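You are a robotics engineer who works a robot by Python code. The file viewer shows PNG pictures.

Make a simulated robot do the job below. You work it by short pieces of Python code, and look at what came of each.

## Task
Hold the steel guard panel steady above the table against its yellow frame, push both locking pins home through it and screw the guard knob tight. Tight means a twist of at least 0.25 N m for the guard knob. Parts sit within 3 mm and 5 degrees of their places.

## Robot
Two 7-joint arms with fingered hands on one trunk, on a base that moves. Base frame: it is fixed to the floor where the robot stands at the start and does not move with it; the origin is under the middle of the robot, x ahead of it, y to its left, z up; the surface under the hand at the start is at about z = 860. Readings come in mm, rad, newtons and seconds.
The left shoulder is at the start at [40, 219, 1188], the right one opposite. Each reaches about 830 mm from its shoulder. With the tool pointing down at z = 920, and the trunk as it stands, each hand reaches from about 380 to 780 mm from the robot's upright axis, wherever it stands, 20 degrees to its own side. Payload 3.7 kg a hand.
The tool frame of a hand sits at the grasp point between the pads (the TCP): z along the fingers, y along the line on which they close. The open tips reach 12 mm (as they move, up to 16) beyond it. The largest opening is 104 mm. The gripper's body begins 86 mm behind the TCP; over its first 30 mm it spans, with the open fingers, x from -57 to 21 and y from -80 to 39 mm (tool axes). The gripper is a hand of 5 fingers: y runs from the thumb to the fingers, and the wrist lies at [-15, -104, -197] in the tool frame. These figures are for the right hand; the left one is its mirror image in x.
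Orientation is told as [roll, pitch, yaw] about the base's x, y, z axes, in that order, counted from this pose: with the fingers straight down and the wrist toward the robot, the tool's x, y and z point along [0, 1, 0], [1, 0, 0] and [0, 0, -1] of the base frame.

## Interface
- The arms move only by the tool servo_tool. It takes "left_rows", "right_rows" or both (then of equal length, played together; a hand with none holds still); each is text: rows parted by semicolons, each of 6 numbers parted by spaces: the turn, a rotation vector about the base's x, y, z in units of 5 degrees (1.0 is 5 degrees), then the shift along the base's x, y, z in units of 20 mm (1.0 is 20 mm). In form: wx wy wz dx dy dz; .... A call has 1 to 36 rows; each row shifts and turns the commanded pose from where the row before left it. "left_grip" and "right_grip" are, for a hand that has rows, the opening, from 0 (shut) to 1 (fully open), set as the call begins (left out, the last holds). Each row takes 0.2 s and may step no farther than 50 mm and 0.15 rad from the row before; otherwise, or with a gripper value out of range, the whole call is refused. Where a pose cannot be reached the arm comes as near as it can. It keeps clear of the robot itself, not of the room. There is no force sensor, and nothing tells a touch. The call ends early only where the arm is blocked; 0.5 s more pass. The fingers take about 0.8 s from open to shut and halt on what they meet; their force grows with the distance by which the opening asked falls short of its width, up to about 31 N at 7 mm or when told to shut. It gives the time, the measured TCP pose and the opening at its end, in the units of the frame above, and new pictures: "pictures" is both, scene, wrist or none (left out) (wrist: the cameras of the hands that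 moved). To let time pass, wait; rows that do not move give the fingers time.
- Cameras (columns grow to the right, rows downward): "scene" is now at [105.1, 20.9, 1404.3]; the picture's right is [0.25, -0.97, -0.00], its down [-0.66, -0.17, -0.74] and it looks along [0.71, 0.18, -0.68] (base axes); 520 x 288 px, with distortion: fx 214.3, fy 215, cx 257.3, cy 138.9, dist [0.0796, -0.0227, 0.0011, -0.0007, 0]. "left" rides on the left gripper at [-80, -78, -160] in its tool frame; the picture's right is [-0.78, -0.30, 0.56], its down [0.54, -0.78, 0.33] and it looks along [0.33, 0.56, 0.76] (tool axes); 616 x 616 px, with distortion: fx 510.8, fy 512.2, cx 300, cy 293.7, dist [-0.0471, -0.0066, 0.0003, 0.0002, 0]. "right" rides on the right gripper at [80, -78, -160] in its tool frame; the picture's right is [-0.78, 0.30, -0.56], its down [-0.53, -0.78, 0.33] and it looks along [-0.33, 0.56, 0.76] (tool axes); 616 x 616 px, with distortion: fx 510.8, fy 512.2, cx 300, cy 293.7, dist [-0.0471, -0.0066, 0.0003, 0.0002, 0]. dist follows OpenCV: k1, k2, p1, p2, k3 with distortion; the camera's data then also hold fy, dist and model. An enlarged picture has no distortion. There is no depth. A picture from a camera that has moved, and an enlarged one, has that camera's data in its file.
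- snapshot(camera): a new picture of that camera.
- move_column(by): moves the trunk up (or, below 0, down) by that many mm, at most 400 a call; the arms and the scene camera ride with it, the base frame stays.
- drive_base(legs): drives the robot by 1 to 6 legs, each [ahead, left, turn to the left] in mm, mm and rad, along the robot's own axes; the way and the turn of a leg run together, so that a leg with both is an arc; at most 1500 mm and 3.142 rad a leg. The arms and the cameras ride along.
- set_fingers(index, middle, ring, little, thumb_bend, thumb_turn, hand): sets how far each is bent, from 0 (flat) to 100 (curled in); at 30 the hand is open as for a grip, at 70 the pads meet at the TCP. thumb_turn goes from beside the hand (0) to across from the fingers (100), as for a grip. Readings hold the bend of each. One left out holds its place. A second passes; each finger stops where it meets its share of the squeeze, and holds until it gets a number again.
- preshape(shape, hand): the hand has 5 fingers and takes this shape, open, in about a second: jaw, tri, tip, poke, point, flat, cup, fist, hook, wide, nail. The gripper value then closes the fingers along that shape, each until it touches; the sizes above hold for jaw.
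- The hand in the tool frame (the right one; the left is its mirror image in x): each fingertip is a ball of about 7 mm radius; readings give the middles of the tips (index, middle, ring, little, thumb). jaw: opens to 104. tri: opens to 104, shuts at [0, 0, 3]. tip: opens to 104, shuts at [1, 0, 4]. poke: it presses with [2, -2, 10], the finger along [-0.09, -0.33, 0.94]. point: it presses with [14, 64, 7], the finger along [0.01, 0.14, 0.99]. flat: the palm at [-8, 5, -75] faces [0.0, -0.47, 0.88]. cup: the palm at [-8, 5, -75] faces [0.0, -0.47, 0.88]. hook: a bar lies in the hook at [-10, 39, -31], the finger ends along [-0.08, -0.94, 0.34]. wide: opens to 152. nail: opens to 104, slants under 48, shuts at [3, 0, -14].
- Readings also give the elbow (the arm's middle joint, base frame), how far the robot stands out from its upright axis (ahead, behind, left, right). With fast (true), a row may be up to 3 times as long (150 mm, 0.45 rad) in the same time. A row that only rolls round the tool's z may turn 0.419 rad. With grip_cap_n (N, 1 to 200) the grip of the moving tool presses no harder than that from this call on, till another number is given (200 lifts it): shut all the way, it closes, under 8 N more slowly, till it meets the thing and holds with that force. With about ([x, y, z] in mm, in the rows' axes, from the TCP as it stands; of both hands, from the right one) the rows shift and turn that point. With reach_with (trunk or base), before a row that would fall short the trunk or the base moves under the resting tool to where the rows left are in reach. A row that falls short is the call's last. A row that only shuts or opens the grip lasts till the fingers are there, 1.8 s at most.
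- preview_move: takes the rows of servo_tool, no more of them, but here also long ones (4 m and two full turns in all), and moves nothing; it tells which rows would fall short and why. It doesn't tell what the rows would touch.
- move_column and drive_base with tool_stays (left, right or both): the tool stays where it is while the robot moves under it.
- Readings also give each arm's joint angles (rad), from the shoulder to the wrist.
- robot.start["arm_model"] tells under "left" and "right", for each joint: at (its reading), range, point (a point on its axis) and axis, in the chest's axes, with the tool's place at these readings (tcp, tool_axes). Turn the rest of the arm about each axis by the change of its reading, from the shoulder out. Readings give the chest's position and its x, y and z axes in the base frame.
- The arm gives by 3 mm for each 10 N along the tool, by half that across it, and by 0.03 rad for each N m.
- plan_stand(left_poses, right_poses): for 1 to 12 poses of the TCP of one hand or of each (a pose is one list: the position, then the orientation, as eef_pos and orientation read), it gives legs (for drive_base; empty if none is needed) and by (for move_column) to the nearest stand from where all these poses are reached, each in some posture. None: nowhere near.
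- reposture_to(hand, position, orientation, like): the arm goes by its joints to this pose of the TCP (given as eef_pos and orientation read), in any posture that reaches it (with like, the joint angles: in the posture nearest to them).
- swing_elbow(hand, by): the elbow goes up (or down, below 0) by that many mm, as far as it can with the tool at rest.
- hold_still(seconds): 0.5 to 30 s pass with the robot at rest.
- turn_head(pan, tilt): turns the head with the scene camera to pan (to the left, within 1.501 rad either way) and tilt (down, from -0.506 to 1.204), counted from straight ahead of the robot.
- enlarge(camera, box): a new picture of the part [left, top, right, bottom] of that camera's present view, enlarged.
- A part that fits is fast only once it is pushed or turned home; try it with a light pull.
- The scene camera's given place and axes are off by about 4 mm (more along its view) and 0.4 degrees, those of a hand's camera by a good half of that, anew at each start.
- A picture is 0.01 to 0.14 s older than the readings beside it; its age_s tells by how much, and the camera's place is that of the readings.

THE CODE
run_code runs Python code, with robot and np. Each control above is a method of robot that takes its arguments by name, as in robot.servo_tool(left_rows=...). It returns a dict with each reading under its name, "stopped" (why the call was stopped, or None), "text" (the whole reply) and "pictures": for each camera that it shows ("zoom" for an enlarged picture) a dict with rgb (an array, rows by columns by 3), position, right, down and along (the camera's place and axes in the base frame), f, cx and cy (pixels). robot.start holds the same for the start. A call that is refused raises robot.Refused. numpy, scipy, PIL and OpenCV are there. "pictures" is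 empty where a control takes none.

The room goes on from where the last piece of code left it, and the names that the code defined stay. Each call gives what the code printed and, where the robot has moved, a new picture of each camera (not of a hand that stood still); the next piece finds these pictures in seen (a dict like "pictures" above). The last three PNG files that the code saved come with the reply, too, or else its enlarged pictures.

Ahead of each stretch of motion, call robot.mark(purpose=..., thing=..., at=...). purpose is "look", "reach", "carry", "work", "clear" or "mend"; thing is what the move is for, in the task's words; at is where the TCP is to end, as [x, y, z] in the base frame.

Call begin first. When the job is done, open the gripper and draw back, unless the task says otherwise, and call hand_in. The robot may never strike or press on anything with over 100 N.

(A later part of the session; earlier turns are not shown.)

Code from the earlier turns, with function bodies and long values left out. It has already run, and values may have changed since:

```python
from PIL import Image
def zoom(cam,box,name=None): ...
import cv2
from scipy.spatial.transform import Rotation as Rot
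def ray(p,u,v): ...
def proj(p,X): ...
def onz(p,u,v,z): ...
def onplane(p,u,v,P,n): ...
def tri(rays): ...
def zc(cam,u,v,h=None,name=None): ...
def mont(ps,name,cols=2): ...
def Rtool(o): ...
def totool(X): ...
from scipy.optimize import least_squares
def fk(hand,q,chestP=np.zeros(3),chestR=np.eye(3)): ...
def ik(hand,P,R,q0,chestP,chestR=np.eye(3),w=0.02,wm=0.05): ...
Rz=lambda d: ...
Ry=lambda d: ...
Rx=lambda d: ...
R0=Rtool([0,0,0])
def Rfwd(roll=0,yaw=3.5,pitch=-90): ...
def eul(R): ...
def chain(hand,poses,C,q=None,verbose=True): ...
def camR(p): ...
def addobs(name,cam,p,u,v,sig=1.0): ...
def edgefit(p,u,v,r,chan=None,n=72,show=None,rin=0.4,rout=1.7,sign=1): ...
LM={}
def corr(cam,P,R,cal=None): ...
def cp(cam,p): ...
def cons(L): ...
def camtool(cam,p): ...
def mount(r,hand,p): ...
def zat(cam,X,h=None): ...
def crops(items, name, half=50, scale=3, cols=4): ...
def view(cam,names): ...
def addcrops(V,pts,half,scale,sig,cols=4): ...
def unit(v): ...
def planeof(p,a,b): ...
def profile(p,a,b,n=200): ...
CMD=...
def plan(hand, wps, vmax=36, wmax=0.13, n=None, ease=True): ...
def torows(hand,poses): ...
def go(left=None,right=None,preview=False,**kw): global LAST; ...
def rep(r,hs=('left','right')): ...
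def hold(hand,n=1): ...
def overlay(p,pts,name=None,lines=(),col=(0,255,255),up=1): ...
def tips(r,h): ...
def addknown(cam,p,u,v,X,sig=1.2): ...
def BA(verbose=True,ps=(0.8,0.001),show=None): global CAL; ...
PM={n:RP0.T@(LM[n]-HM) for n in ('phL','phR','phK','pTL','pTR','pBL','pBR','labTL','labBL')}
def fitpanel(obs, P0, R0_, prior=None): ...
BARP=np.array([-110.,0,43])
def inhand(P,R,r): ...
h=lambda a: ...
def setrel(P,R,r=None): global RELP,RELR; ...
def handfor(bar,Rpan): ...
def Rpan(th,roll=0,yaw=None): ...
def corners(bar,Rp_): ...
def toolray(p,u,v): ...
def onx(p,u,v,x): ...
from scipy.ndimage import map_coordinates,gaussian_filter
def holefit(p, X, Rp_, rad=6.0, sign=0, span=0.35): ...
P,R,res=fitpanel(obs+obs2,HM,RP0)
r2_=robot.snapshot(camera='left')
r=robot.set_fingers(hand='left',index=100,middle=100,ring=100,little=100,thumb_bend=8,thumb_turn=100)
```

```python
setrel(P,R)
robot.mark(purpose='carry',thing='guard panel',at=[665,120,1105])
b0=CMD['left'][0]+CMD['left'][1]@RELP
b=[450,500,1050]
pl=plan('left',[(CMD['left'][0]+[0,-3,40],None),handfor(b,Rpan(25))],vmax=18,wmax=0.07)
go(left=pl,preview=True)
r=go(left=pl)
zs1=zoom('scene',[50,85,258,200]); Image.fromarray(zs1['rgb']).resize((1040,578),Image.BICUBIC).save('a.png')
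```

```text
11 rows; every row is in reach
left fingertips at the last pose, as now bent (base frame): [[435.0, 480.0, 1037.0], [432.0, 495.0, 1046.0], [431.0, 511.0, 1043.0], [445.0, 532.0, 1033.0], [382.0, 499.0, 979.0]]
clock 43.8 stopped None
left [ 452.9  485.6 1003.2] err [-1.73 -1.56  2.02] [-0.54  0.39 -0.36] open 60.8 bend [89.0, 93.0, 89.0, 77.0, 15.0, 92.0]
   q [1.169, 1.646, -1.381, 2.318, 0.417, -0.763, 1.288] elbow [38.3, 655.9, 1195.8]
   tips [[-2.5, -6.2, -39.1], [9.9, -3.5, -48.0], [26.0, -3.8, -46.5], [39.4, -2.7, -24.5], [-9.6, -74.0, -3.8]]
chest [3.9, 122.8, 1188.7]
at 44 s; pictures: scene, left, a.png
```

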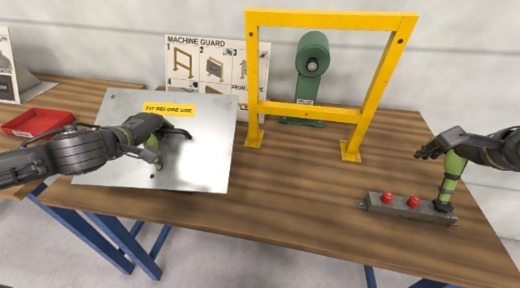

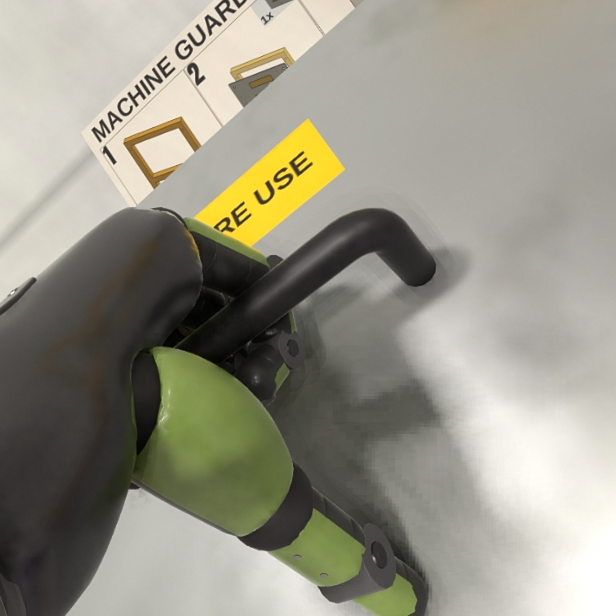

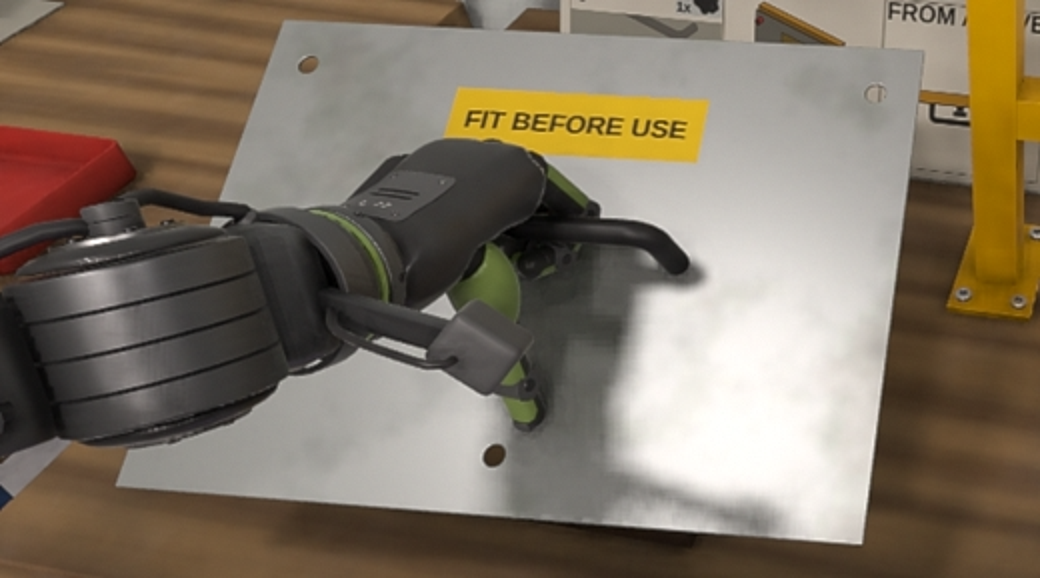

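```python
zs=cp('scene',zs1); lw=cp('left',seen['left'])
obs=[('pBL',zs,h(116),h(485),1),('pBR',zs,h(862),h(544),1),('pTR',zs,h(924),h(50),1),('pTL',zs,h(284),h(20),1),('phR',zs,h(875),h(93),1),('phL',zs,h(307),h(64),1),('phK',zs,h(493),h(454),1),('labTR',zs,h(709),h(100),1),('labBR',zs,h(697),h(162),1),('labTL',zs,h(459),h(87),1)]
obs2=[('labTR',lw,308,119,1),('labBR',lw,345,169,1)]
P,R,res=fitpanel(obs+obs2,P+[0,-60,150],Rpan(25));print(res);inhand(P,R,r)
print(Rot.from_matrix(R).as_euler('xyz',degrees=True),P+R@BARP)
setrel(P,R)
fn=unit(np.cross(LM['fL']-LM['fR'],[0,0,1])); YAW=np.degrees(np.arctan2(fn[1],fn[0])); FM=(LM['fL']+LM['fR'])/2; print(YAW,FM)
bf=FM-fn*1.5+Rpan(90)@BARP; print(bf,handfor(bf,Rpan(90))[0],eul(handfor(bf,Rpan(90))[1]))
Ph,Rh_=handfor(bf,Rpan(90))
C=np.array(r['chest position']); q=np.array(r['left_joint angles'])
chain('left',[('mid',*handfor([500,330,1120],Rpan(60))),('pre',*handfor(bf-fn*60,Rpan(90))),('fin',Ph,Rh_)],C,q)
```

```text
[-0.73  0.34  0.17  0.36  0.69 -0.97  0.23 -0.5   0.54 -0.61  0.84  0.14
  0.26  0.46  0.48 -0.39  0.12  0.16 -0.29 -0.12 -0.36 -0.2  -0.06  1.  ]
panel origin [ 558.87  516.88 1062.17] rot vs table pose (xyz deg) [  1.54 -27.15   5.07]
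bar centre in tool [ 13.28  10.99 -46.65] rot in tool (about bar x, y, z) [-2.69  2.49 -5.29]
[ -0.31 -27.19   9.1 ] [ 442.82  498.52 1050.15]
3.62569675521261 [ 662.73  129.1  1229.68]
[ 618.32  126.28 1119.68] [ 667.17  116.53 1106.08] [ 1.15 -1.47 -1.12]
mid        err 0.00 [ 0.67  0.94 -0.89  2.3  -0.41 -1.11  1.28] elbow [ 176.  588. 1041.] wrist [ 313.  336. 1102.]
pre        err 0.00 [ 0.74  0.18 -1.07  1.58 -1.41 -1.03  1.57] elbow [261. 381. 963.] wrist [ 405.  131. 1011.]
fin        err 0.00 [ 0.9   0.15 -1.15  1.33 -1.37 -1.03  1.76] elbow [ 294.  372. 1000.] wrist [ 465.  134. 1011.]
at 44 s; pictures: none, as the robot has not moved
```

```python
pl=plan('left',[handfor([500,310,1120],Rpan(65))],vmax=24,wmax=0.08)
go(left=pl,preview=True)
r=go(left=pl)
zs1=zoom('scene',[130,20,380,160]); Image.fromarray(zs1['rgb']).resize((1040,578),Image.BICUBIC).save('a.png'); print(zs1['rgb'].shape)
```

```text
12 rows; every row is in reach
left fingertips at the last pose, as now bent (base frame): [[500.0, 295.0, 1102.0], [494.0, 307.0, 1109.0], [495.0, 324.0, 1109.0], [515.0, 337.0, 1100.0], [500.0, 294.0, 1025.0]]
clock 47.1 stopped None
left [ 537.6  296.8 1089.7] err [-1.01 -2.79  2.37] [-0.3   0.2  -0.03] open 61.8 bend [89.0, 94.0, 89.0, 78.0, 9.0, 95.0]
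   q [1.094, 0.976, -1.421, 2.292, -0.541, -1.286, 1.573] elbow [214.1, 592.6, 1100.3]
   tips [[-2.9, -6.6, -38.9], [10.2, -4.9, -48.1], [25.6, -5.4, -46.3], [35.6, -5.8, -22.7], [-7.6, -75.0, -4.9]]
chest [3.9, 119.7, 1187.2]
(289, 520, 3)
at 47 s; pictures: scene, left, a.png
```

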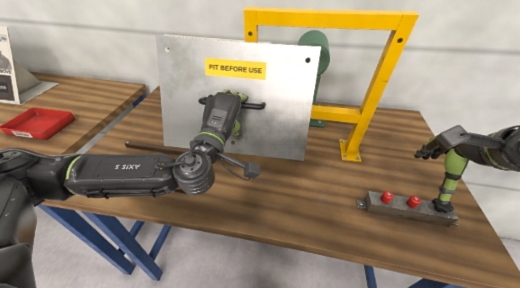

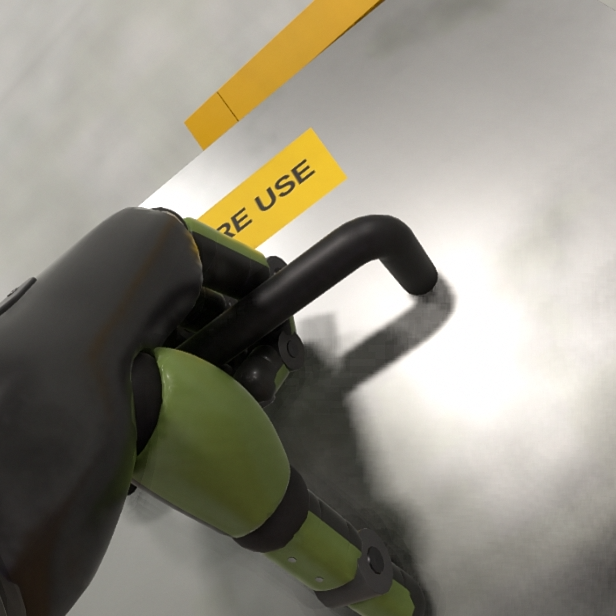

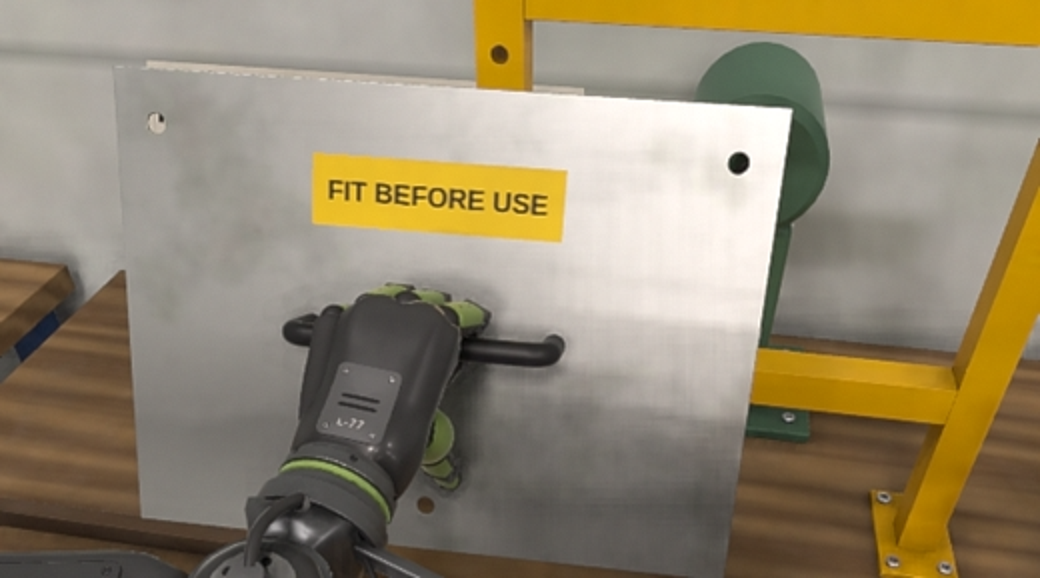

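```python
zs=cp('scene',zs1); lw=cp('left',seen['left'])
obs=[('pBL',zs,h(141),h(517),1),('pTR',zs,h(792),h(109),1),('pTL',zs,h(114),h(65),1),('phR',zs,h(738),h(162),1),('phL',zs,h(156),h(123),1),('phK',zs,h(425),h(505),1),('labTR',zs,h(567),h(170),1),('labBR',zs,h(561),h(242),1),('labTL',zs,h(313),h(152),1),('labBL',zs,h(312),h(224),1)]
obs2=[('labTR',lw,311,127,1),('labBR',lw,347,177,1)]
P,R,res=fitpanel(obs+obs2,np.array([585,310,1200.]),Rpan(65));print(res);inhand(P,R,r)
print(Rot.from_matrix(R).as_euler('xyz',degrees=True),P+R@BARP)
setrel(P,R)
REFR=zat('scene',LM['fR']+[0,0,15]); REFL=zat('scene',LM['fL']+[0,0,15]); mont([REFL,REFR],'a.png')
bpre=bf-fn*25
pl=plan('left',[handfor(bf-fn*70+[0,50,0],Rpan(83)),handfor(bpre,Rpan(89.5))],vmax=22,wmax=0.07)
for p_,r_ in pl: print(corners(p_+r_@RELP,r_@RELR)[:,0].round(),end=';')
go(left=pl,preview=True)
r=go(left=pl)
zs1=zoom('scene',[200,0,450,139]); Image.fromarray(zs1['rgb']).resize((1040,578),Image.BICUBIC).save('b.png'); print(zs1['rgb'].shape)
```

```text
[-0.18  0.38  1.04 -0.75 -0.3  -0.08  0.87  0.42  0.45 -0.07  0.14  0.41
  0.6  -0.06  0.71  0.29 -0.13 -0.07  0.37 -0.44 -0.72  0.17 -0.3   0.88]
panel origin [ 585.62  316.99 1200.85] rot vs table pose (xyz deg) [  9.36 -64.    -3.54]
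bar centre in tool [ 13.3    8.85 -47.5 ] rot in tool (about bar x, y, z) [-1.67  4.92 -5.44]
[  1.98 -64.35   4.65] [ 499.67  308.51 1120.29]
[576. 619. 459. 502.];[576. 617. 467. 508.];[576. 615. 480. 518.];[579. 614. 494. 530.];[582. 615. 510. 543.];[586. 616. 527. 557.];[591. 618. 545. 572.];[596. 621. 563. 587.];[603. 628. 580. 605.];[614. 638. 601. 625.];[622. 646. 616. 641.];[625. 650. 623. 647.];12 rows; every row is in reach
left fingertips at the last pose, as now bent (base frame): [[602.0, 111.0, 1102.0], [594.0, 124.0, 1107.0], [596.0, 140.0, 1107.0], [619.0, 150.0, 1104.0], [634.0, 112.0, 1033.0]]
clock 50.7 stopped None
left [ 642.7  111.4 1107.3] err [ 0.52 -2.65  1.26] [0.03 0.12 0.02] open 62.3 bend [89.0, 94.0, 89.0, 79.0, 8.0, 95.0]
   q [1.124, 0.284, -1.522, 1.492, -1.107, -1.281, 1.808] elbow [318.0, 409.0, 1055.3]
   tips [[-2.9, -6.6, -38.9], [9.7, -5.4, -49.2], [25.6, -5.4, -46.3], [34.6, -11.8, -23.6], [-8.9, -76.1, -6.6]]
chest [5.4, 117.5, 1188.4]
(289, 520, 3)
at 51 s; pictures: scene, left, a.png, b.png
```

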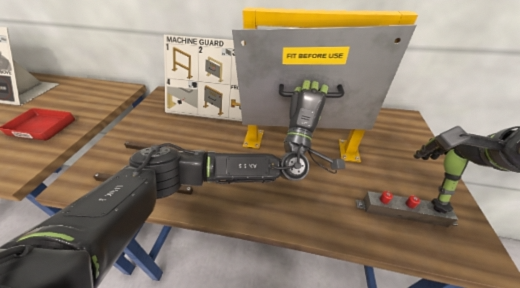

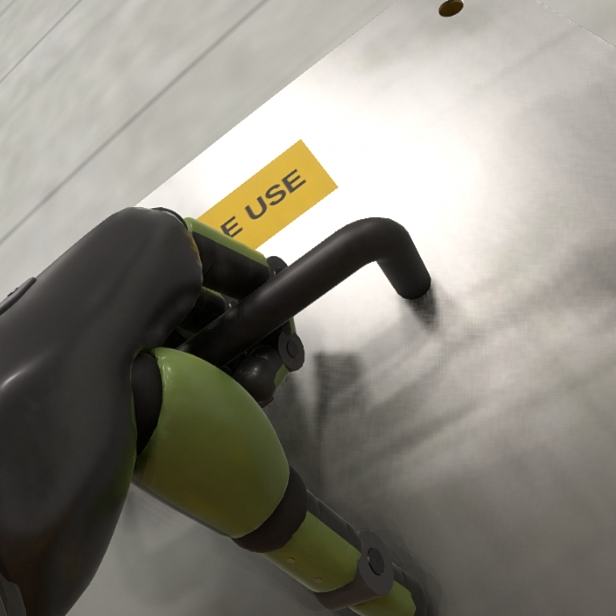

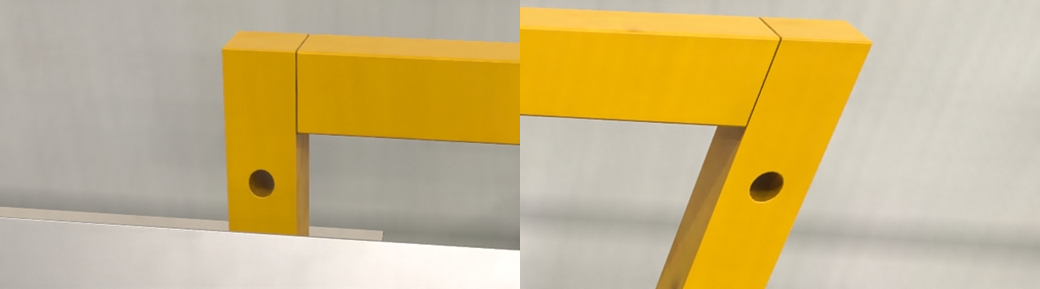

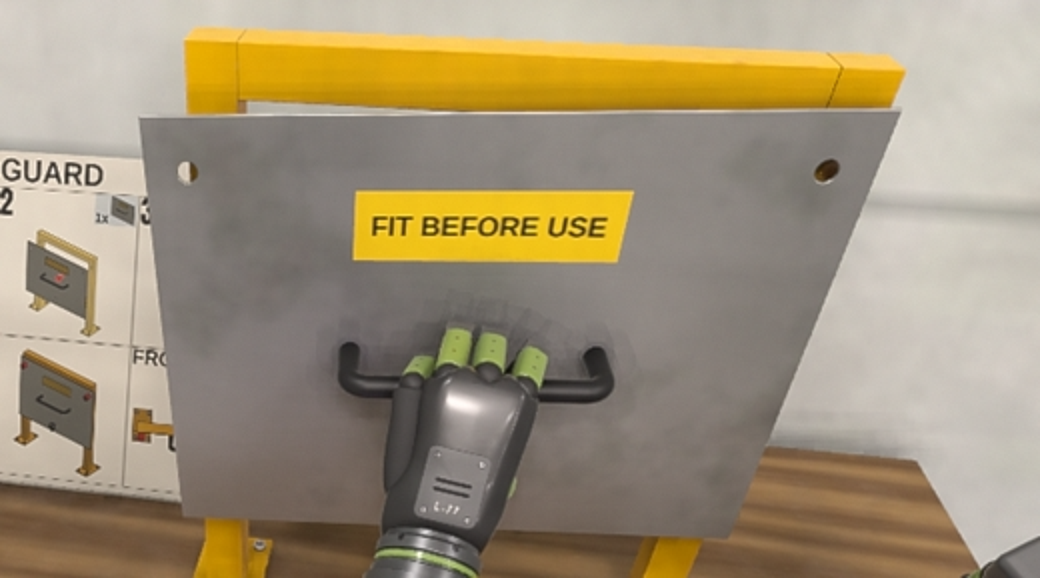

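```python
RF=Rpan(90)  # frame axes: up, left, toward the robot
pL,pR=cp('scene',REFL),cp('scene',REFR)
cL=edgefit(REFL,261.5,183,13)[0]; cR=edgefit(REFR,246.5,186.5,15)[0]
HL=onplane(pL,*cL,FM,fn); HR=onplane(pR,*cR,FM,fn); print(HL,HR,np.linalg.norm(HL-HR))
for n,p,uv,H in [('TL',pL,(222.5,50),HL),('seamLtop',pL,(295.5,53),HL),('seamLbot',pL,(297,133),HL),('TR',pR,(351.5,43),HR),('seamRtop',pR,(261.5,39),HR),('seamRbot',pR,(226.5,126),HR)]:
    print(n,RF.T@(onplane(p,*uv,FM,fn)-H))
def findedges(p,X,T,rng,step=0.25):
    # X points on a model edge, T tangent; returns found pixel, normal, strength
    g=gaussian_filter(p['rgb'].astype(float),(0.8,0.8,0)); H_,W_=g.shape[:2]
    uv=proj(p,X); t=proj(p,X+T*0.5)-uv; t/=np.linalg.norm(t,axis=1)[:,None]; n=np.stack([-t[:,1],t[:,0]],1)
    s=np.arange(-rng,rng+1e-6,step); out=[]
    for k in range(len(X)):
        if not(rng<uv[k,0]<W_-rng and rng<uv[k,1]<H_-rng): continue
        pr=0
        for o in (-1.5,0,1.5):
            q=uv[k]+o*t[k]+np.outer(s,n[k]); pr=pr+np.stack([map_coordinates(g[...,c],q.T[::-1],order=1,mode='nearest') for c in range(3)],1)
        gr=np.linalg.norm(np.gradient(gaussian_filter(pr/3,(2,0)),axis=0),axis=1)/step; j=np.argmax(gr)
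        if 2<j<len(s)-3 and gr[j]>2.0: out.append((k,uv[k]+s[j]*n[k],n[k],gr[j]))
    return out
def seg(a,b,ds=3):
    a=np.array(a,float);b=np.array(b,float);n=max(2,int(np.linalg.norm(b-a)/ds)); return np.linspace(a,b,n),np.tile(unit(b-a),(n,1))
def circ(c,rad,n=24):
    a=np.linspace(0,2*np.pi,n,endpoint=False); return np.array(c)+rad*np.stack([np.cos(a),np.sin(a),0*a],1),np.stack([-np.sin(a),np.cos(a),0*a],1)
def cat(L): return np.concatenate([l[0] for l in L]),np.concatenate([l[1] for l in L])
def edgepose(ps,model,P,R,rngs=(8,4,2.5),prior=None,verbose=True):
    Xm,Tm=model
    for rng in rngs:
        E=[(p,findedges(p,P+Xm@R.T,Tm@R.T,rng*max(1,p['f']/1300))) for p in ps]; E=[(p,e) for p,e in E if len(e)>2]
        D=[(p,np.array([a[0] for a in e]),np.array([a[1] for a in e]),np.array([a[2] for a in e])) for p,e in E]
        def f(x):
            R1=Rot.from_rotvec(x[3:]).as_matrix()@R; r=[(((proj(p,P+x[:3]+Xm[k]@R1.T)-uv)*n).sum(1))/max(1,p['f']/2000) for p,k,uv,n in D]
            if prior is not None: r.append(prior(P+x[:3],R1))
            return np.concatenate(r)
        s=least_squares(f,np.zeros(6),x_scale=[1,1,1,.005,.005,.005],loss='cauchy',f_scale=rng/5)
        P=P+s.x[:3];R=Rot.from_rotvec(s.x[3:]).as_matrix()@R
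    if verbose: print('edges',len(s.fun),'median res',np.median(abs(s.fun)).round(2))
    return P,R
zs=cp('scene',zs1); lw=cp('left',seen['left'])
obs=[('pBL',zs,h(182),h(516),1),('pBR',zs,h(734),h(537),1),('pTR',zs,h(899),h(111),1),('pTL',zs,h(139),h(118),1),('phR',zs,h(826),h(171),1),('phL',zs,h(186),h(172),1),('labTR',zs,h(634),h(191),1),('labBR',zs,h(617),h(263),1),('labTL',zs,h(356),h(191),1),('labBL',zs,h(353),h(260),1)]
obs2=[('labTR',lw,302,139,1),('labBR',lw,339,187,1),('phR',lw,451,7,1)]
P,R,res=fitpanel(obs+obs2,FM-fn*25,Rpan(90));print(res);inhand(P,R,r)
def infr(P,R,FP=None,FR=None):
    FP=FM if FP is None else FP; FR=RF if FR is None else FR
    print('rot about (up,left,out)',np.degrees(Rot.from_matrix(FR.T@R).as_rotvec()))
    for n in ('phL','phR','phK'): print(' ',n,'off (up,left,out)',FR.T@(P+R@PM[n]-FP)-PM[n])
    print('  corners out',np.array([(FR.T@(P+R@PM[n]-FP))[2] for n in ('pTL','pTR','pBL','pBR')]))
infr(P,R)
```

```text
[ 651.96  299.03 1229.67] [ 673.48  -40.62 1229.76] 340.3340865734578
TL [48.9  14.49  0.  ]
seamLtop [ 49.   -15.04   0.  ]
seamLbot [ 20.06 -15.51   0.  ]
TR [ 49.39 -14.57  -0.  ]
seamRtop [49.38 14.84 -0.  ]
seamRbot [20.52 15.   -0.  ]
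[ 0.76  0.81 -2.08  1.19  2.42 -1.35 -0.59 -0.55  0.73 -0.05  0.78  0.72
 -0.03 -0.13  0.09 -0.39 -0.11  0.1   0.16  0.19 -1.05  0.2   0.41  1.08
  0.11  0.04]
panel origin [ 636.06  135.05 1227.7 ] rot vs table pose (xyz deg) [ 84.01 -88.72 -76.39]
bar centre in tool [ 13.41   7.32 -49.55] rot in tool (about bar x, y, z) [-1.93  8.72 -8.09]
rot about (up,left,out) [3.99 0.05 2.32]
  phL off (up,left,out) [-8.85  7.08 38.08]
  phR off (up,left,out) [ 4.88  8.18 14.4 ]
  phK off (up,left,out) [-1.81 -1.27 26.13]
  corners out [39.84 12.67 39.7  12.53]
at 51 s; pictures: none, as the robot has not moved
```

```python
PMOD=cat([seg([30,-192,0],[30,192,0]),seg([-250,-192,0],[-250,-110,0]),seg([-250,110,0],[-250,192,0]),seg([27,195,0],[-247,195,0]),seg([27,-195,0],[-247,-195,0]),
          seg([-10,-73,0],[-10,73,0]),seg([-50,-73,0],[-50,73,0]),seg([-12,75,0],[-48,75,0],2),seg([-12,-75,0],[-48,-75,0],2),circ([0,170,0],6),circ([0,-170,0],6)])
def grab(P,R,pts=([10,175,0],[10,-175,0],[-235,175,0],[-235,-175,0],[-25,55,0],[-25,-55,0])):
    p0=robot.snapshot(camera='scene')['pictures']['scene']; out=[]
    for X in pts:
        u,v=proj(cp('scene',p0),P+R@np.array(X,float))[0]; out.append(cp('scene',zc('scene',u,v)))
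    return out
def drawmodel(ps,models,name,cols=2):
    ims=[]
    for p in ps:
        im=p['rgb'].copy()
        for (Xm,_),P,R,col in models:
            for u,v in proj(p,P+Xm@R.T):
                u,v=int(round(u)),int(round(v))
                if 0<=u<im.shape[1] and 0<=v<im.shape[0]: im[v,u]=col
        ims.append(im)
    mont(ims,name,cols)
G1=grab(P,R)
P,R=edgepose(G1,PMOD,P,R); infr(P,R)
def shiftof(ref,cur,H,box):
    # in-plane shift of the frame between two pictures, from the patch box=(u0,u1,l0,l1) round hole H
    us=np.arange(box[1],box[0],-0.25); ls=np.arange(box[3],box[2],-0.25); U,Lg=np.meshgrid(us,ls,indexing='ij')
    X=H+np.stack([U.ravel(),Lg.ravel(),0*U.ravel()],1)@RF.T
    def rect(p):
        uv=proj(p,X); g=p['rgb'].astype(float); g=g[...,0]*0.7+g[...,1]*0.3-g[...,2]*0.4
        return map_coordinates(g,uv.T[::-1],order=1,mode='nearest').reshape(U.shape).astype(np.float32)
    a,b=rect(ref),rect(cur); m=20
    cc=cv2.matchTemplate(b,a[m:-m,m:-m],cv2.TM_CCOEFF_NORMED); i,j=np.unravel_index(cc.argmax(),cc.shape)
    sub=lambda l,c,r_:(l-r_)/(2*(l-2*c+r_))
    di=i-m+sub(*cc[i-1:i+2,j]); dj=j-m+sub(*cc[i,j-1:j+2])
    return np.array([-di*0.25,-dj*0.25,0]),round(float(cc.max()),3)
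def frameat(G):
    sl,c1=shiftof(pL,G[0],HL,(32,60,-26,24)); sr,c2=shiftof(pR,G[1],HR,(32,60,-24,26)); print('frame shift',sl,c1,sr,c2)
    return HL+RF@sl,HR+RF@sr
hL,hR=frameat(G1)
drawmodel(G1,[(PMOD,P,R,(255,0,0))],'a.png')
```

```text
edges 505 median res 0.23
rot about (up,left,out) [ 4.08 -0.    2.22]
  phL off (up,left,out) [-8.72  7.04 37.75]
  phR off (up,left,out) [ 4.46  8.16 13.54]
  phK off (up,left,out) [-1.97 -0.93 25.34]
  corners out [39.57 11.81 39.18 11.41]
frame shift [2.52 0.26 0.  ] 0.887 [0.38 0.18 0.  ] 0.93
at 51 s; pictures: a.png
```

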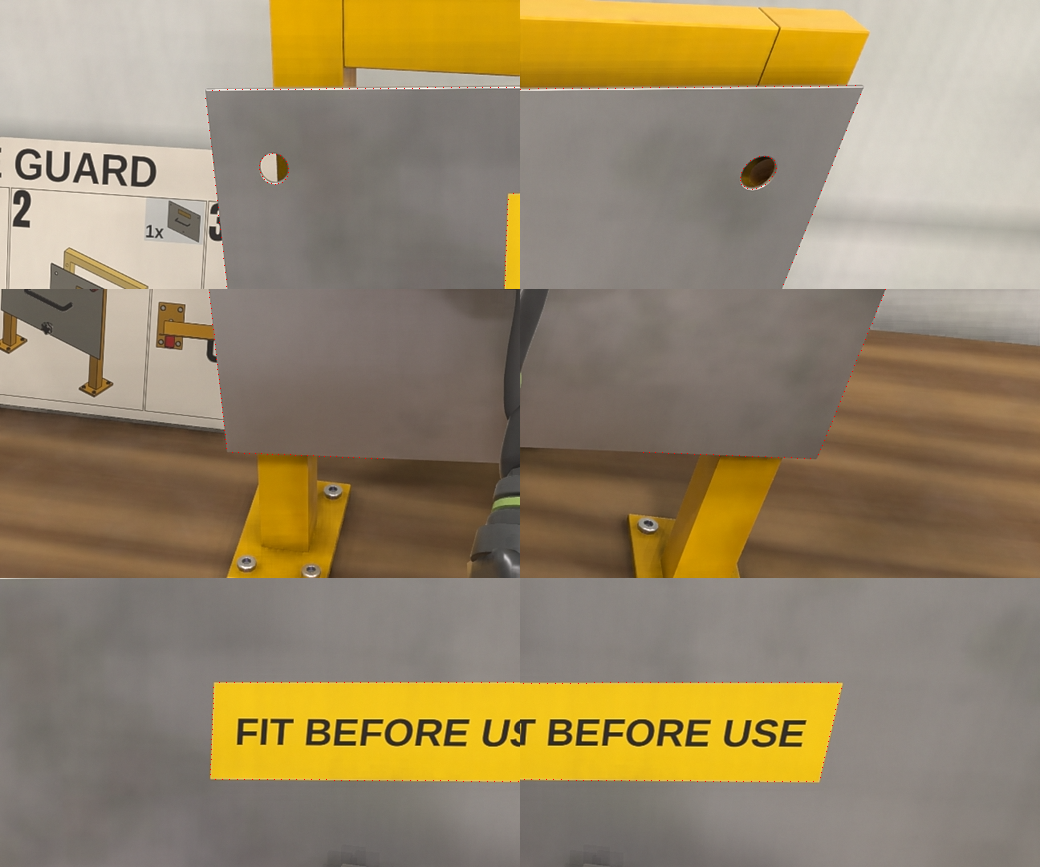

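```python
def grabF():
    return grab(FM,RF,pts=([24,175,0],[24,-175,0],[-235,175,0],[-235,-175,0],[-25,55,0],[-25,-55,0]))
def measure(P,R,rngs=(14,8,4,2.5),name=None):
    G=grabF(); P,R=edgepose(G,PMOD,P,R,rngs); hL,hR=frameat(G)
    FP=(hL+hR)/2; l=unit(hL-hR); n=-fn; u=np.cross(l,n); FR=np.stack([u,l,n],1)
    infr(P,R,FP,FR)
    if name: drawmodel(G,[(PMOD,P,R,(255,0,0))],name)
    return P,R,FP,FR,G
P,R,FP,FR,G=measure(P,R,(4,2.5))
def movepanel(P,R,Pn,Rn):
    Ph,Rh=CMD['left']; D=Rn@R.T; return Pn+D@(Ph-P),D@Rh
Pn=FP+FR@[0,0,5.5]; Rn=FR
tgt=movepanel(P,R,Pn,Rn); print(tgt[0],CMD['left'][0])
r=go(left=plan('left',[tgt],n=6))
P,R,FP,FR,G=measure(Pn,Rn,name='a.png')
```

```text
edges 613 median res 0.26
frame shift [-0.09  0.26  0.  ] 0.994 [0.38 0.19 0.  ] 0.93
rot about (up,left,out) [ 4.14 -0.01  2.14]
  phL off (up,left,out) [-8.51  6.69 38.09]
  phR off (up,left,out) [ 4.16  7.82 13.55]
  phK off (up,left,out) [-2.02 -0.94 25.47]
  corners out [39.94 11.79 39.49 11.35]
[ 661.25  112.29 1107.51] [ 642.18  114.05 1106.04]
clock 52.1 stopped None
left [ 659.2  112.2 1109.9] err [-2.05 -0.09  2.39] [-0.3   0.26 -0.03] open 62.3 bend [89.0, 94.0, 89.0, 79.0, 8.0, 95.0]
   q [1.157, 0.311, -1.529, 1.447, -1.121, -1.169, 1.894] elbow [319.3, 417.6, 1068.4]
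   tips [[-2.9, -6.6, -38.9], [9.7, -5.4, -49.2], [25.6, -5.4, -46.3], [33.8, -12.3, -24.0], [-8.9, -76.1, -6.6]]
chest [5.7, 117.5, 1188.4]
edges 544 median res 0.25
frame shift [-0.23  0.2   0.  ] 0.99 [0.06 0.06 0.  ] 0.996
rot about (up,left,out) [0.35 0.18 0.5 ]
  phL off (up,left,out) [-1.23  2.43  7.47]
  phR off (up,left,out) [1.72 2.45 5.39]
  phK off (up,left,out) [0.26 0.53 7.13]
  corners out [7.53 5.15 8.42 6.04]
at 52 s; pictures: scene, left, a.png
```

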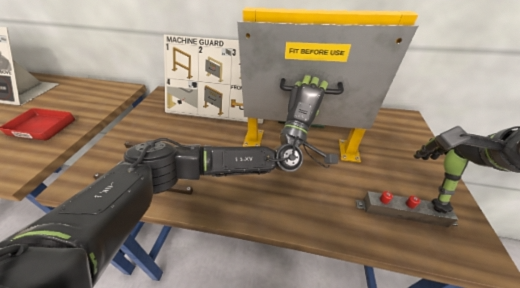

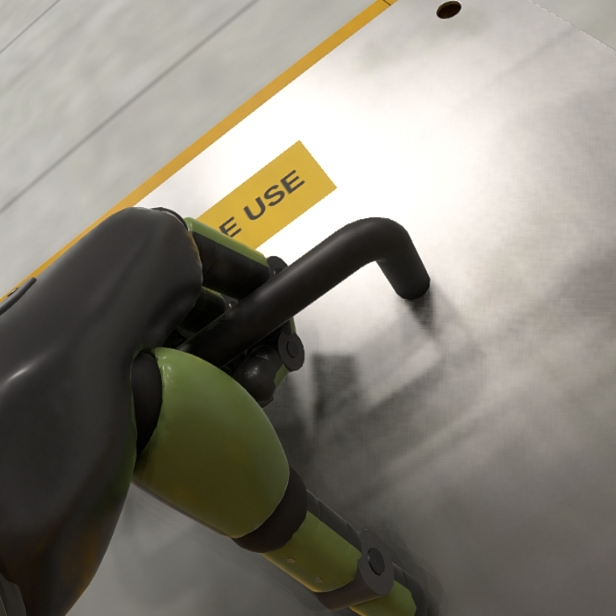

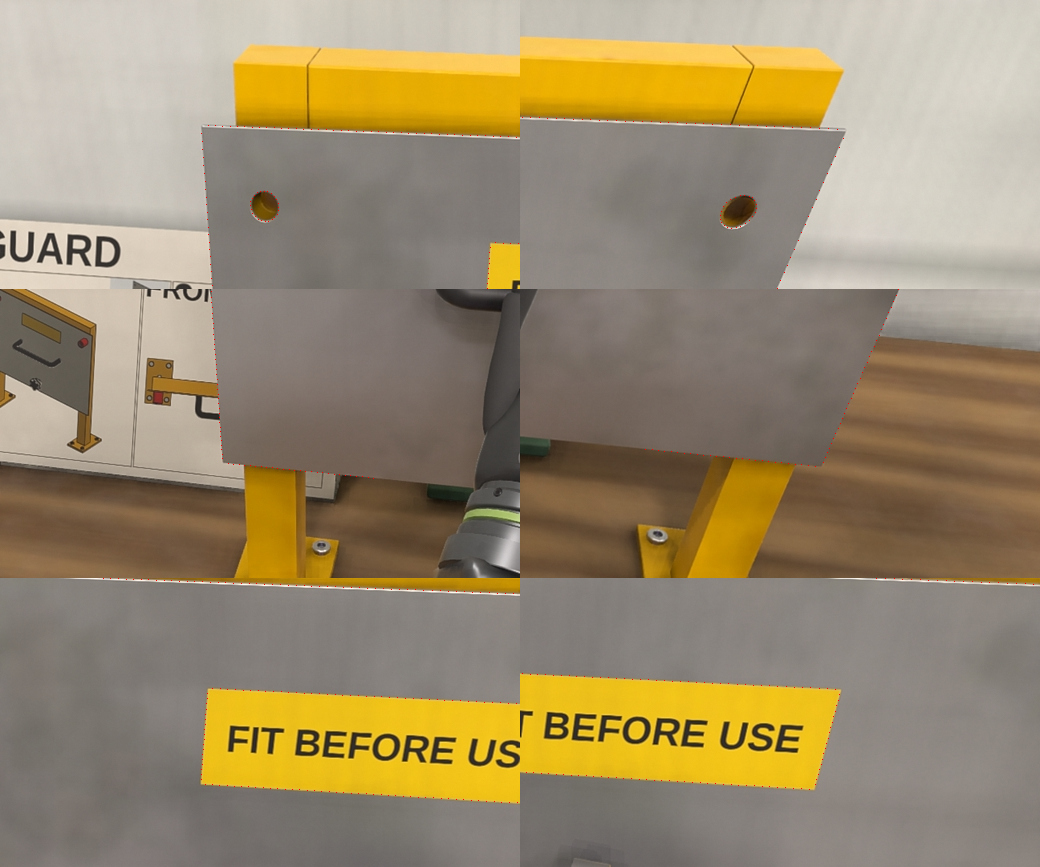

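```python
robot.mark(purpose='carry',thing='guard panel',at=[667,111,1107])
t1=movepanel(P,R,FP+FR@[0,0,3.5],FR); t2=movepanel(P,R,FP+FR@[0,0,0.3],FR)
r=go(left=plan('left',[t1],n=2)+[(0.5*(t1[0]+t2[0]),t2[1]),t2])
P,R,FP,FR,G=measure(FP+FR@[0,0,1.5],FR,(8,4,2.5))
def holezoom(name='a.png'):
    zl=zat('scene',LM['fL'],15); zr=zat('scene',LM['fR'],15); mont([zl,zr],name); return zl,zr
_=holezoom()
```

```text
clock 53.2 stopped None
left [ 663.4  110.1 1109.1] err [-4.34 -1.19  1.98] [ 0.05  0.28 -0.11] open 62.2 bend [89.0, 94.0, 89.0, 79.0, 7.0, 95.0]
   q [1.162, 0.304, -1.531, 1.419, -1.129, -1.147, 1.913] elbow [322.4, 414.2, 1067.3]
   tips [[-2.9, -6.6, -38.9], [9.7, -5.4, -49.2], [25.6, -5.4, -46.3], [33.8, -12.3, -24.0], [-8.9, -76.1, -6.6]]
chest [4.3, 118.3, 1188.4]
edges 540 median res 0.24
frame shift [-0.1   0.29  0.  ] 0.989 [0.12 0.07 0.  ] 0.995
rot about (up,left,out) [ 0.02  0.03 -0.28]
  phL off (up,left,out) [ 1.13 -1.4   2.71]
  phR off (up,left,out) [-0.54 -1.39  2.57]
  phK off (up,left,out) [ 0.3  -0.31  2.75]
  corners out [2.7  2.54 2.84 2.68]
at 53 s; pictures: scene, left, a.png
```

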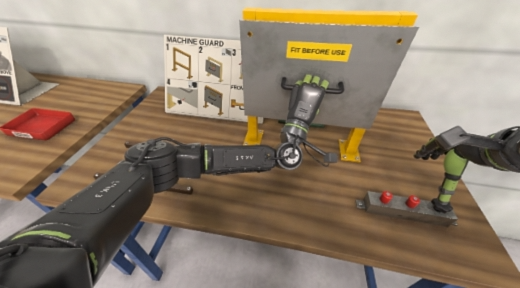

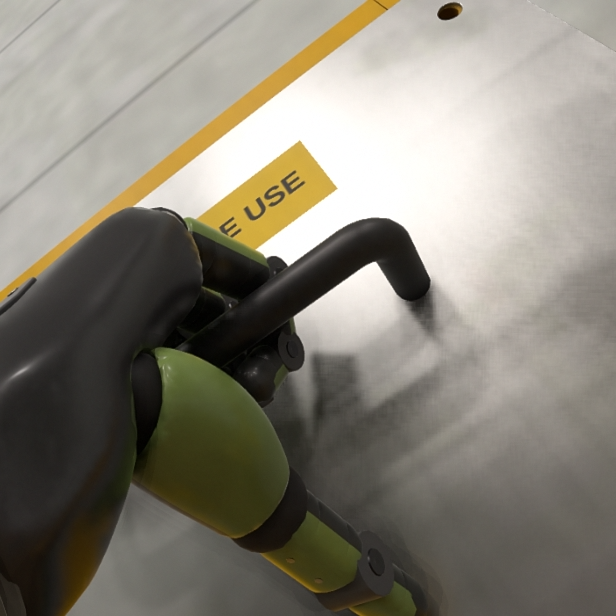

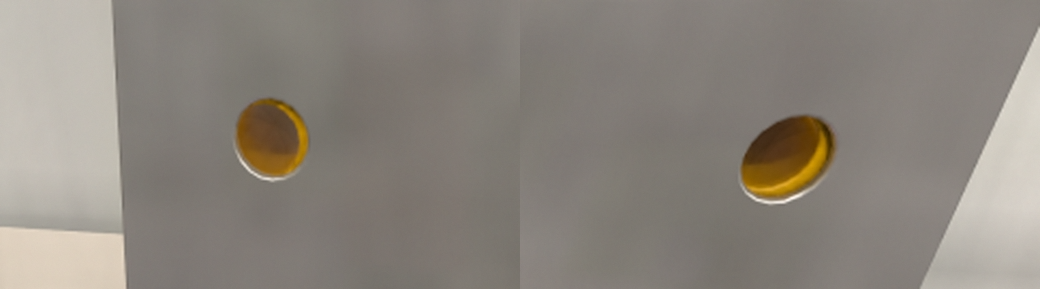

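```python
rp1=cp('right',zat('right',LM['pin1']-[0,0,10])); rp2=cp('right',zat('right',LM['pin2']-[0,0,10])); sp1=cp('scene',zat('scene',LM['pin1']-[0,0,10],25))
def ring3(c,ax,rad,n=48):
    ax=unit(ax); a=unit(np.cross(ax,[0.3,0.5,0.8])); b=np.cross(ax,a); t=np.linspace(0,2*np.pi,n+1); return np.array(c)+rad*(np.outer(np.cos(t),a)+np.outer(np.sin(t),b))
def pinlines(B,ax=(0,0,1)):
    ax=unit(ax); return [ring3(B,ax,4.5),ring3(B-ax*4,ax,12.5),ring3(B-ax*28.5,ax,12.5)]
mont([overlay(rp1,[LM['pin1']],lines=pinlines(LM['pin1'])),overlay(sp1,[LM['pin1']],lines=pinlines(LM['pin1']))],'a.png')
```

```text
at 53 s; pictures: a.png
```

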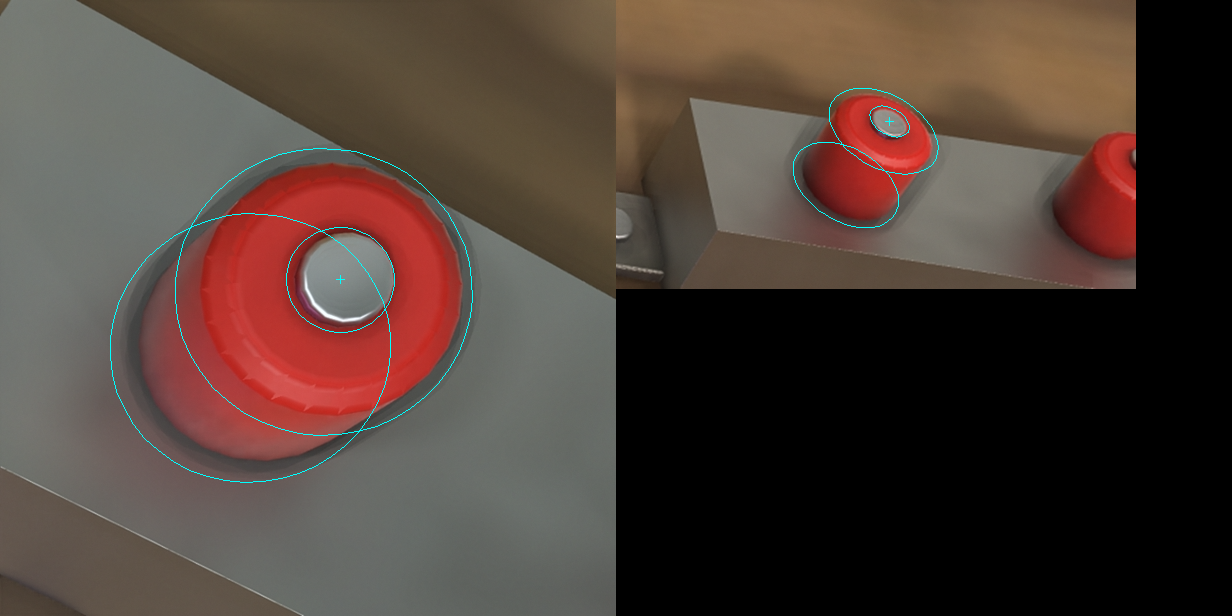

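```python
PIN1=LM['pin1'].copy();PIN2=LM['pin2'].copy()
robot.mark(purpose='reach',thing='first locking pin',at=(PIN1-[0,0,7]).tolist())
r=robot.preshape(shape='tri',hand='right'); rep(r,['right'])
Rr=Rz(3.6)@R0
tl=movepanel(P,R,P+FR@[-0.1,1.7,0]-FR@[0.3,0,0],FR@Rz(0.0))
r=go(right=plan('right',[(PIN1+[0,0,45],Rr)],vmax=16),left=plan('left',[tl],n=3),right_grip=0.5)
P,R,FP,FR,G=measure(FP+FR@[0,0,2.5],FR,(8,4,2.5)); _=holezoom()
```

```text
clock 54.1 stopped None
right [ 486.  -150.2 1018.8] err [ 1.  -1.3 -1.2] [ 0.    0.   -0.23] open 102.0 bend [31.0, 30.0, 93.0, 93.0, 30.0, 97.0]
   q [1.473, 1.171, -1.347, 2.068, 1.114, -1.271, 0.876] elbow [182.8, -383.5, 1184.5]
   tips [[7.6, 58.3, 2.0], [-8.9, 59.6, 4.0], [-25.0, -7.4, -53.0], [-36.8, -8.8, -56.1], [0.4, -59.1, 2.2]]
chest [4.3, 118.4, 1188.4]
clock 56.6 stopped None
left [ 666.5  111.6 1107.2] err [-1.22 -0.78  0.4 ] [ 0.17  0.49 -0.53] open 61.3 bend [90.0, 95.0, 89.0, 80.0, 6.0, 94.0]
   q [1.162, 0.309, -1.531, 1.421, -1.129, -1.141, 1.916] elbow [323.8, 415.5, 1064.7]
   tips [[-1.8, -8.5, -40.4], [10.0, -5.6, -50.2], [25.6, -5.4, -46.3], [34.1, -14.3, -23.0], [-9.7, -76.4, -5.4]]
right [ 487.1 -103.5  972.5] err [ 0.54 -0.55  0.45] [ 0.    0.   -0.28] open 51.6 bend [50.0, 50.0, 95.0, 96.0, 50.0, 100.0]
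   q [1.375, 1.052, -1.396, 2.096, 0.939, -1.267, 1.045] elbow [213.5, -366.1, 1158.6]
   tips [[9.3, 33.1, 3.9], [-9.1, 33.3, 3.6], [-25.3, -7.1, -55.4], [-36.2, -8.0, -61.3], [-0.4, -34.2, 3.1]]
chest [4.6, 118.6, 1188.4]
edges 561 median res 0.23
frame shift [-0.14  0.26  0.  ] 0.989 [0.13 0.18 0.  ] 0.995
rot about (up,left,out) [0.03 0.04 0.41]
  phL off (up,left,out) [-2.95  1.42  2.55]
  phR off (up,left,out) [-0.52  1.43  2.38]
  phK off (up,left,out) [-1.73 -0.15  2.62]
  corners out [2.54 2.34 2.74 2.54]
at 57 s; pictures: scene, right, a.png
```

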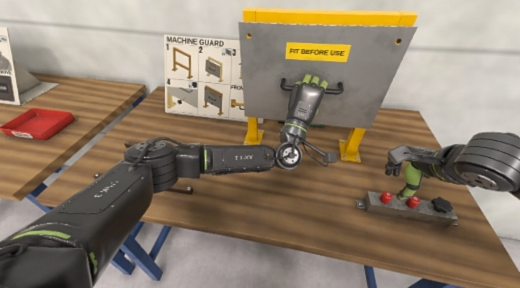

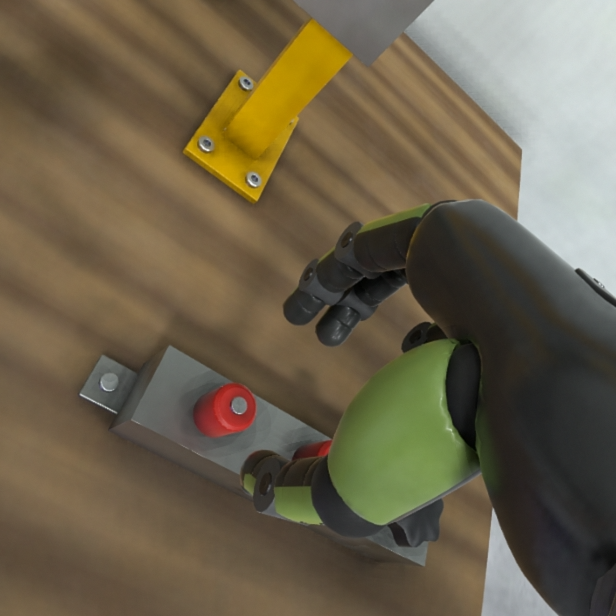

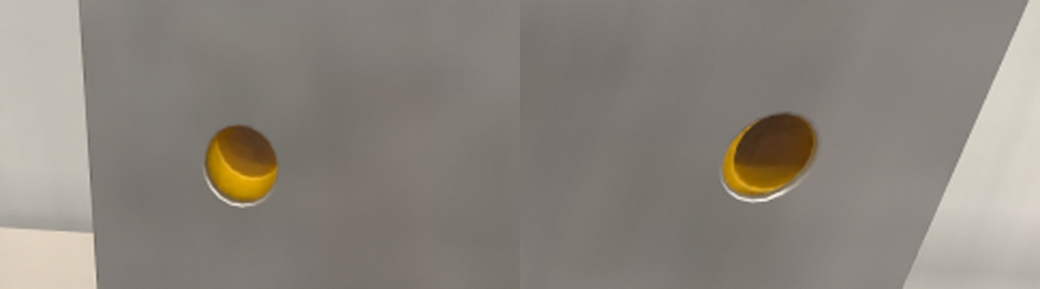

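```python
inhand(P,R,r)
rp1=cp('right',zoom('right',[180,280,380,480])); sp1=cp('scene',zat('scene',PIN1+[0,0,15],30))
def pinlines(B,ax=(0,0,1)):
    ax=unit(ax); return [ring3(B,ax,3.8),ring3(B-ax*3.5,ax,11),ring3(B-ax*27.5,ax,11)]
mont([overlay(rp1,tips(r,'right'),lines=pinlines(PIN1)),overlay(sp1,tips(r,'right'),lines=pinlines(PIN1))],'a.png')
```

```text
panel origin [ 660.16  130.69 1227.97] rot vs table pose (xyz deg) [ 89.26 -86.89 -85.6 ]
bar centre in tool [ 11.28   6.83 -51.08] rot in tool (about bar x, y, z) [-2.09  9.81 -8.75]
at 57 s; pictures: a.png
```

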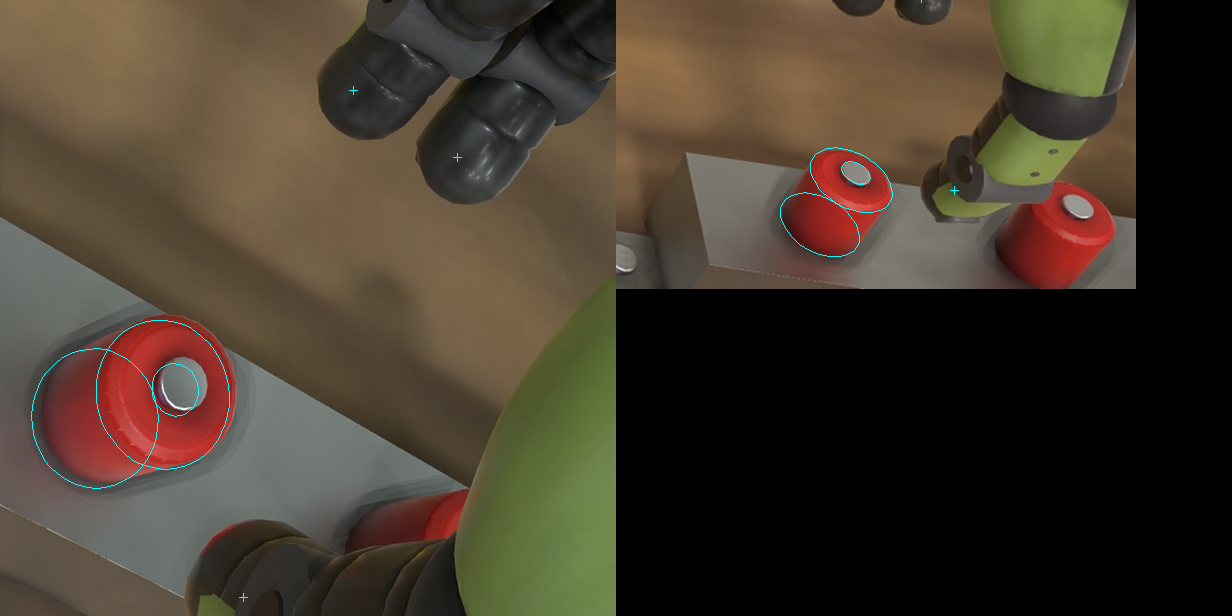

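```python
Gp=PIN1+[-1.3,0,-6.8]
r=go(right=plan('right',[(Gp,Rr)],vmax=18),right_grip=0.36)
r=go(right=hold('right',1),right_grip=0)
gz=zoom('right',[200,290,400,490]); Image.fromarray(gz['rgb']).save('a.png')
```

```text
clock 58.0 stopped None
right [ 486.4 -103.8  921. ] err [ 1.14 -0.85  0.75] [ 0.    0.   -0.28] open 35.6 bend [55.0, 56.0, 95.0, 96.0, 56.0, 100.0]
   q [1.26, 1.044, -1.438, 2.072, 0.805, -1.18, 1.089] elbow [208.8, -361.4, 1137.3]
   tips [[7.5, 25.4, 4.6], [-9.5, 25.7, 4.0], [-25.3, -7.1, -55.4], [-36.2, -8.0, -61.9], [-0.2, -27.4, 3.0]]
chest [4.6, 118.6, 1188.4]
clock 59.5 stopped None
right [ 486.7 -104.2  921.1] err [ 1.44 -1.25  0.85] [ 0.    0.   -0.28] open 14.4 bend [63.0, 66.0, 95.0, 96.0, 65.0, 100.0]
   q [1.26, 1.045, -1.438, 2.07, 0.805, -1.178, 1.087] elbow [208.8, -361.4, 1137.3]
   tips [[8.9, 15.8, 3.6], [-8.4, 12.5, 3.7], [-26.0, -7.0, -55.6], [-36.2, -8.0, -61.9], [0.5, -13.9, 2.7]]
chest [4.5, 118.6, 1188.4]
at 60 s; pictures: scene, right, a.png
```

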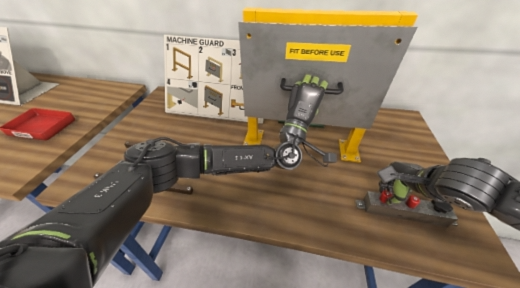

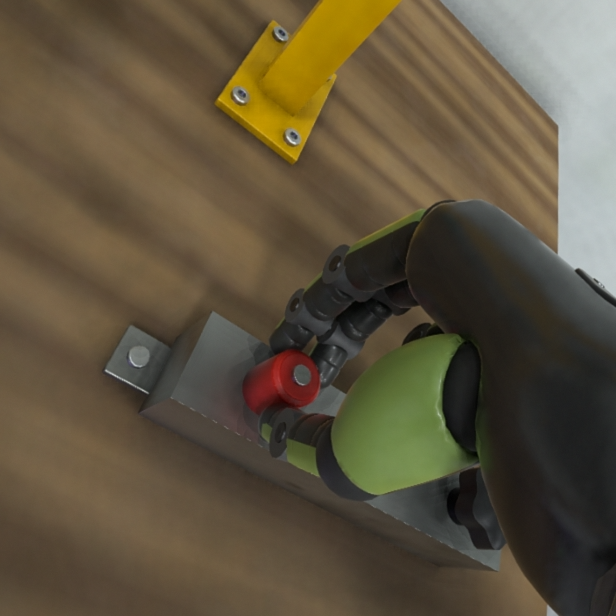

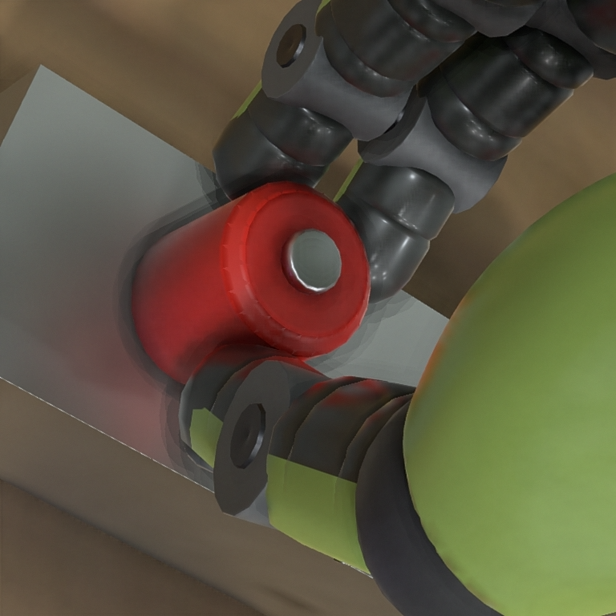

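```python
robot.mark(purpose='carry',thing='first locking pin',at=[650,-42,1230])
r=go(right=plan('right',[(CMD['right'][0]+[0,0,62],None)],vmax=16))
gz=zoom('right',[170,300,370,500]); sz=zat('scene',PIN1+[0,0,35],30); mont([gz,sz],'a.png')
```

```text
clock 61.1 stopped None
right [ 483.8 -104.9  981.6] err [-1.46 -1.95 -0.65] [ 0.    0.   -0.28] open 12.0 bend [62.0, 68.0, 100.0, 100.0, 66.0, 100.0]
   q [1.377, 1.061, -1.375, 2.107, 0.956, -1.285, 1.037] elbow [208.5, -366.7, 1163.5]
   tips [[8.9, 15.8, 3.6], [-8.2, 10.7, 2.8], [-25.0, -5.2, -65.1], [-37.6, -5.7, -71.4], [0.2, -11.5, 2.5]]
chest [4.7, 118.2, 1191.2]
at 61 s; pictures: scene, right, a.png
```

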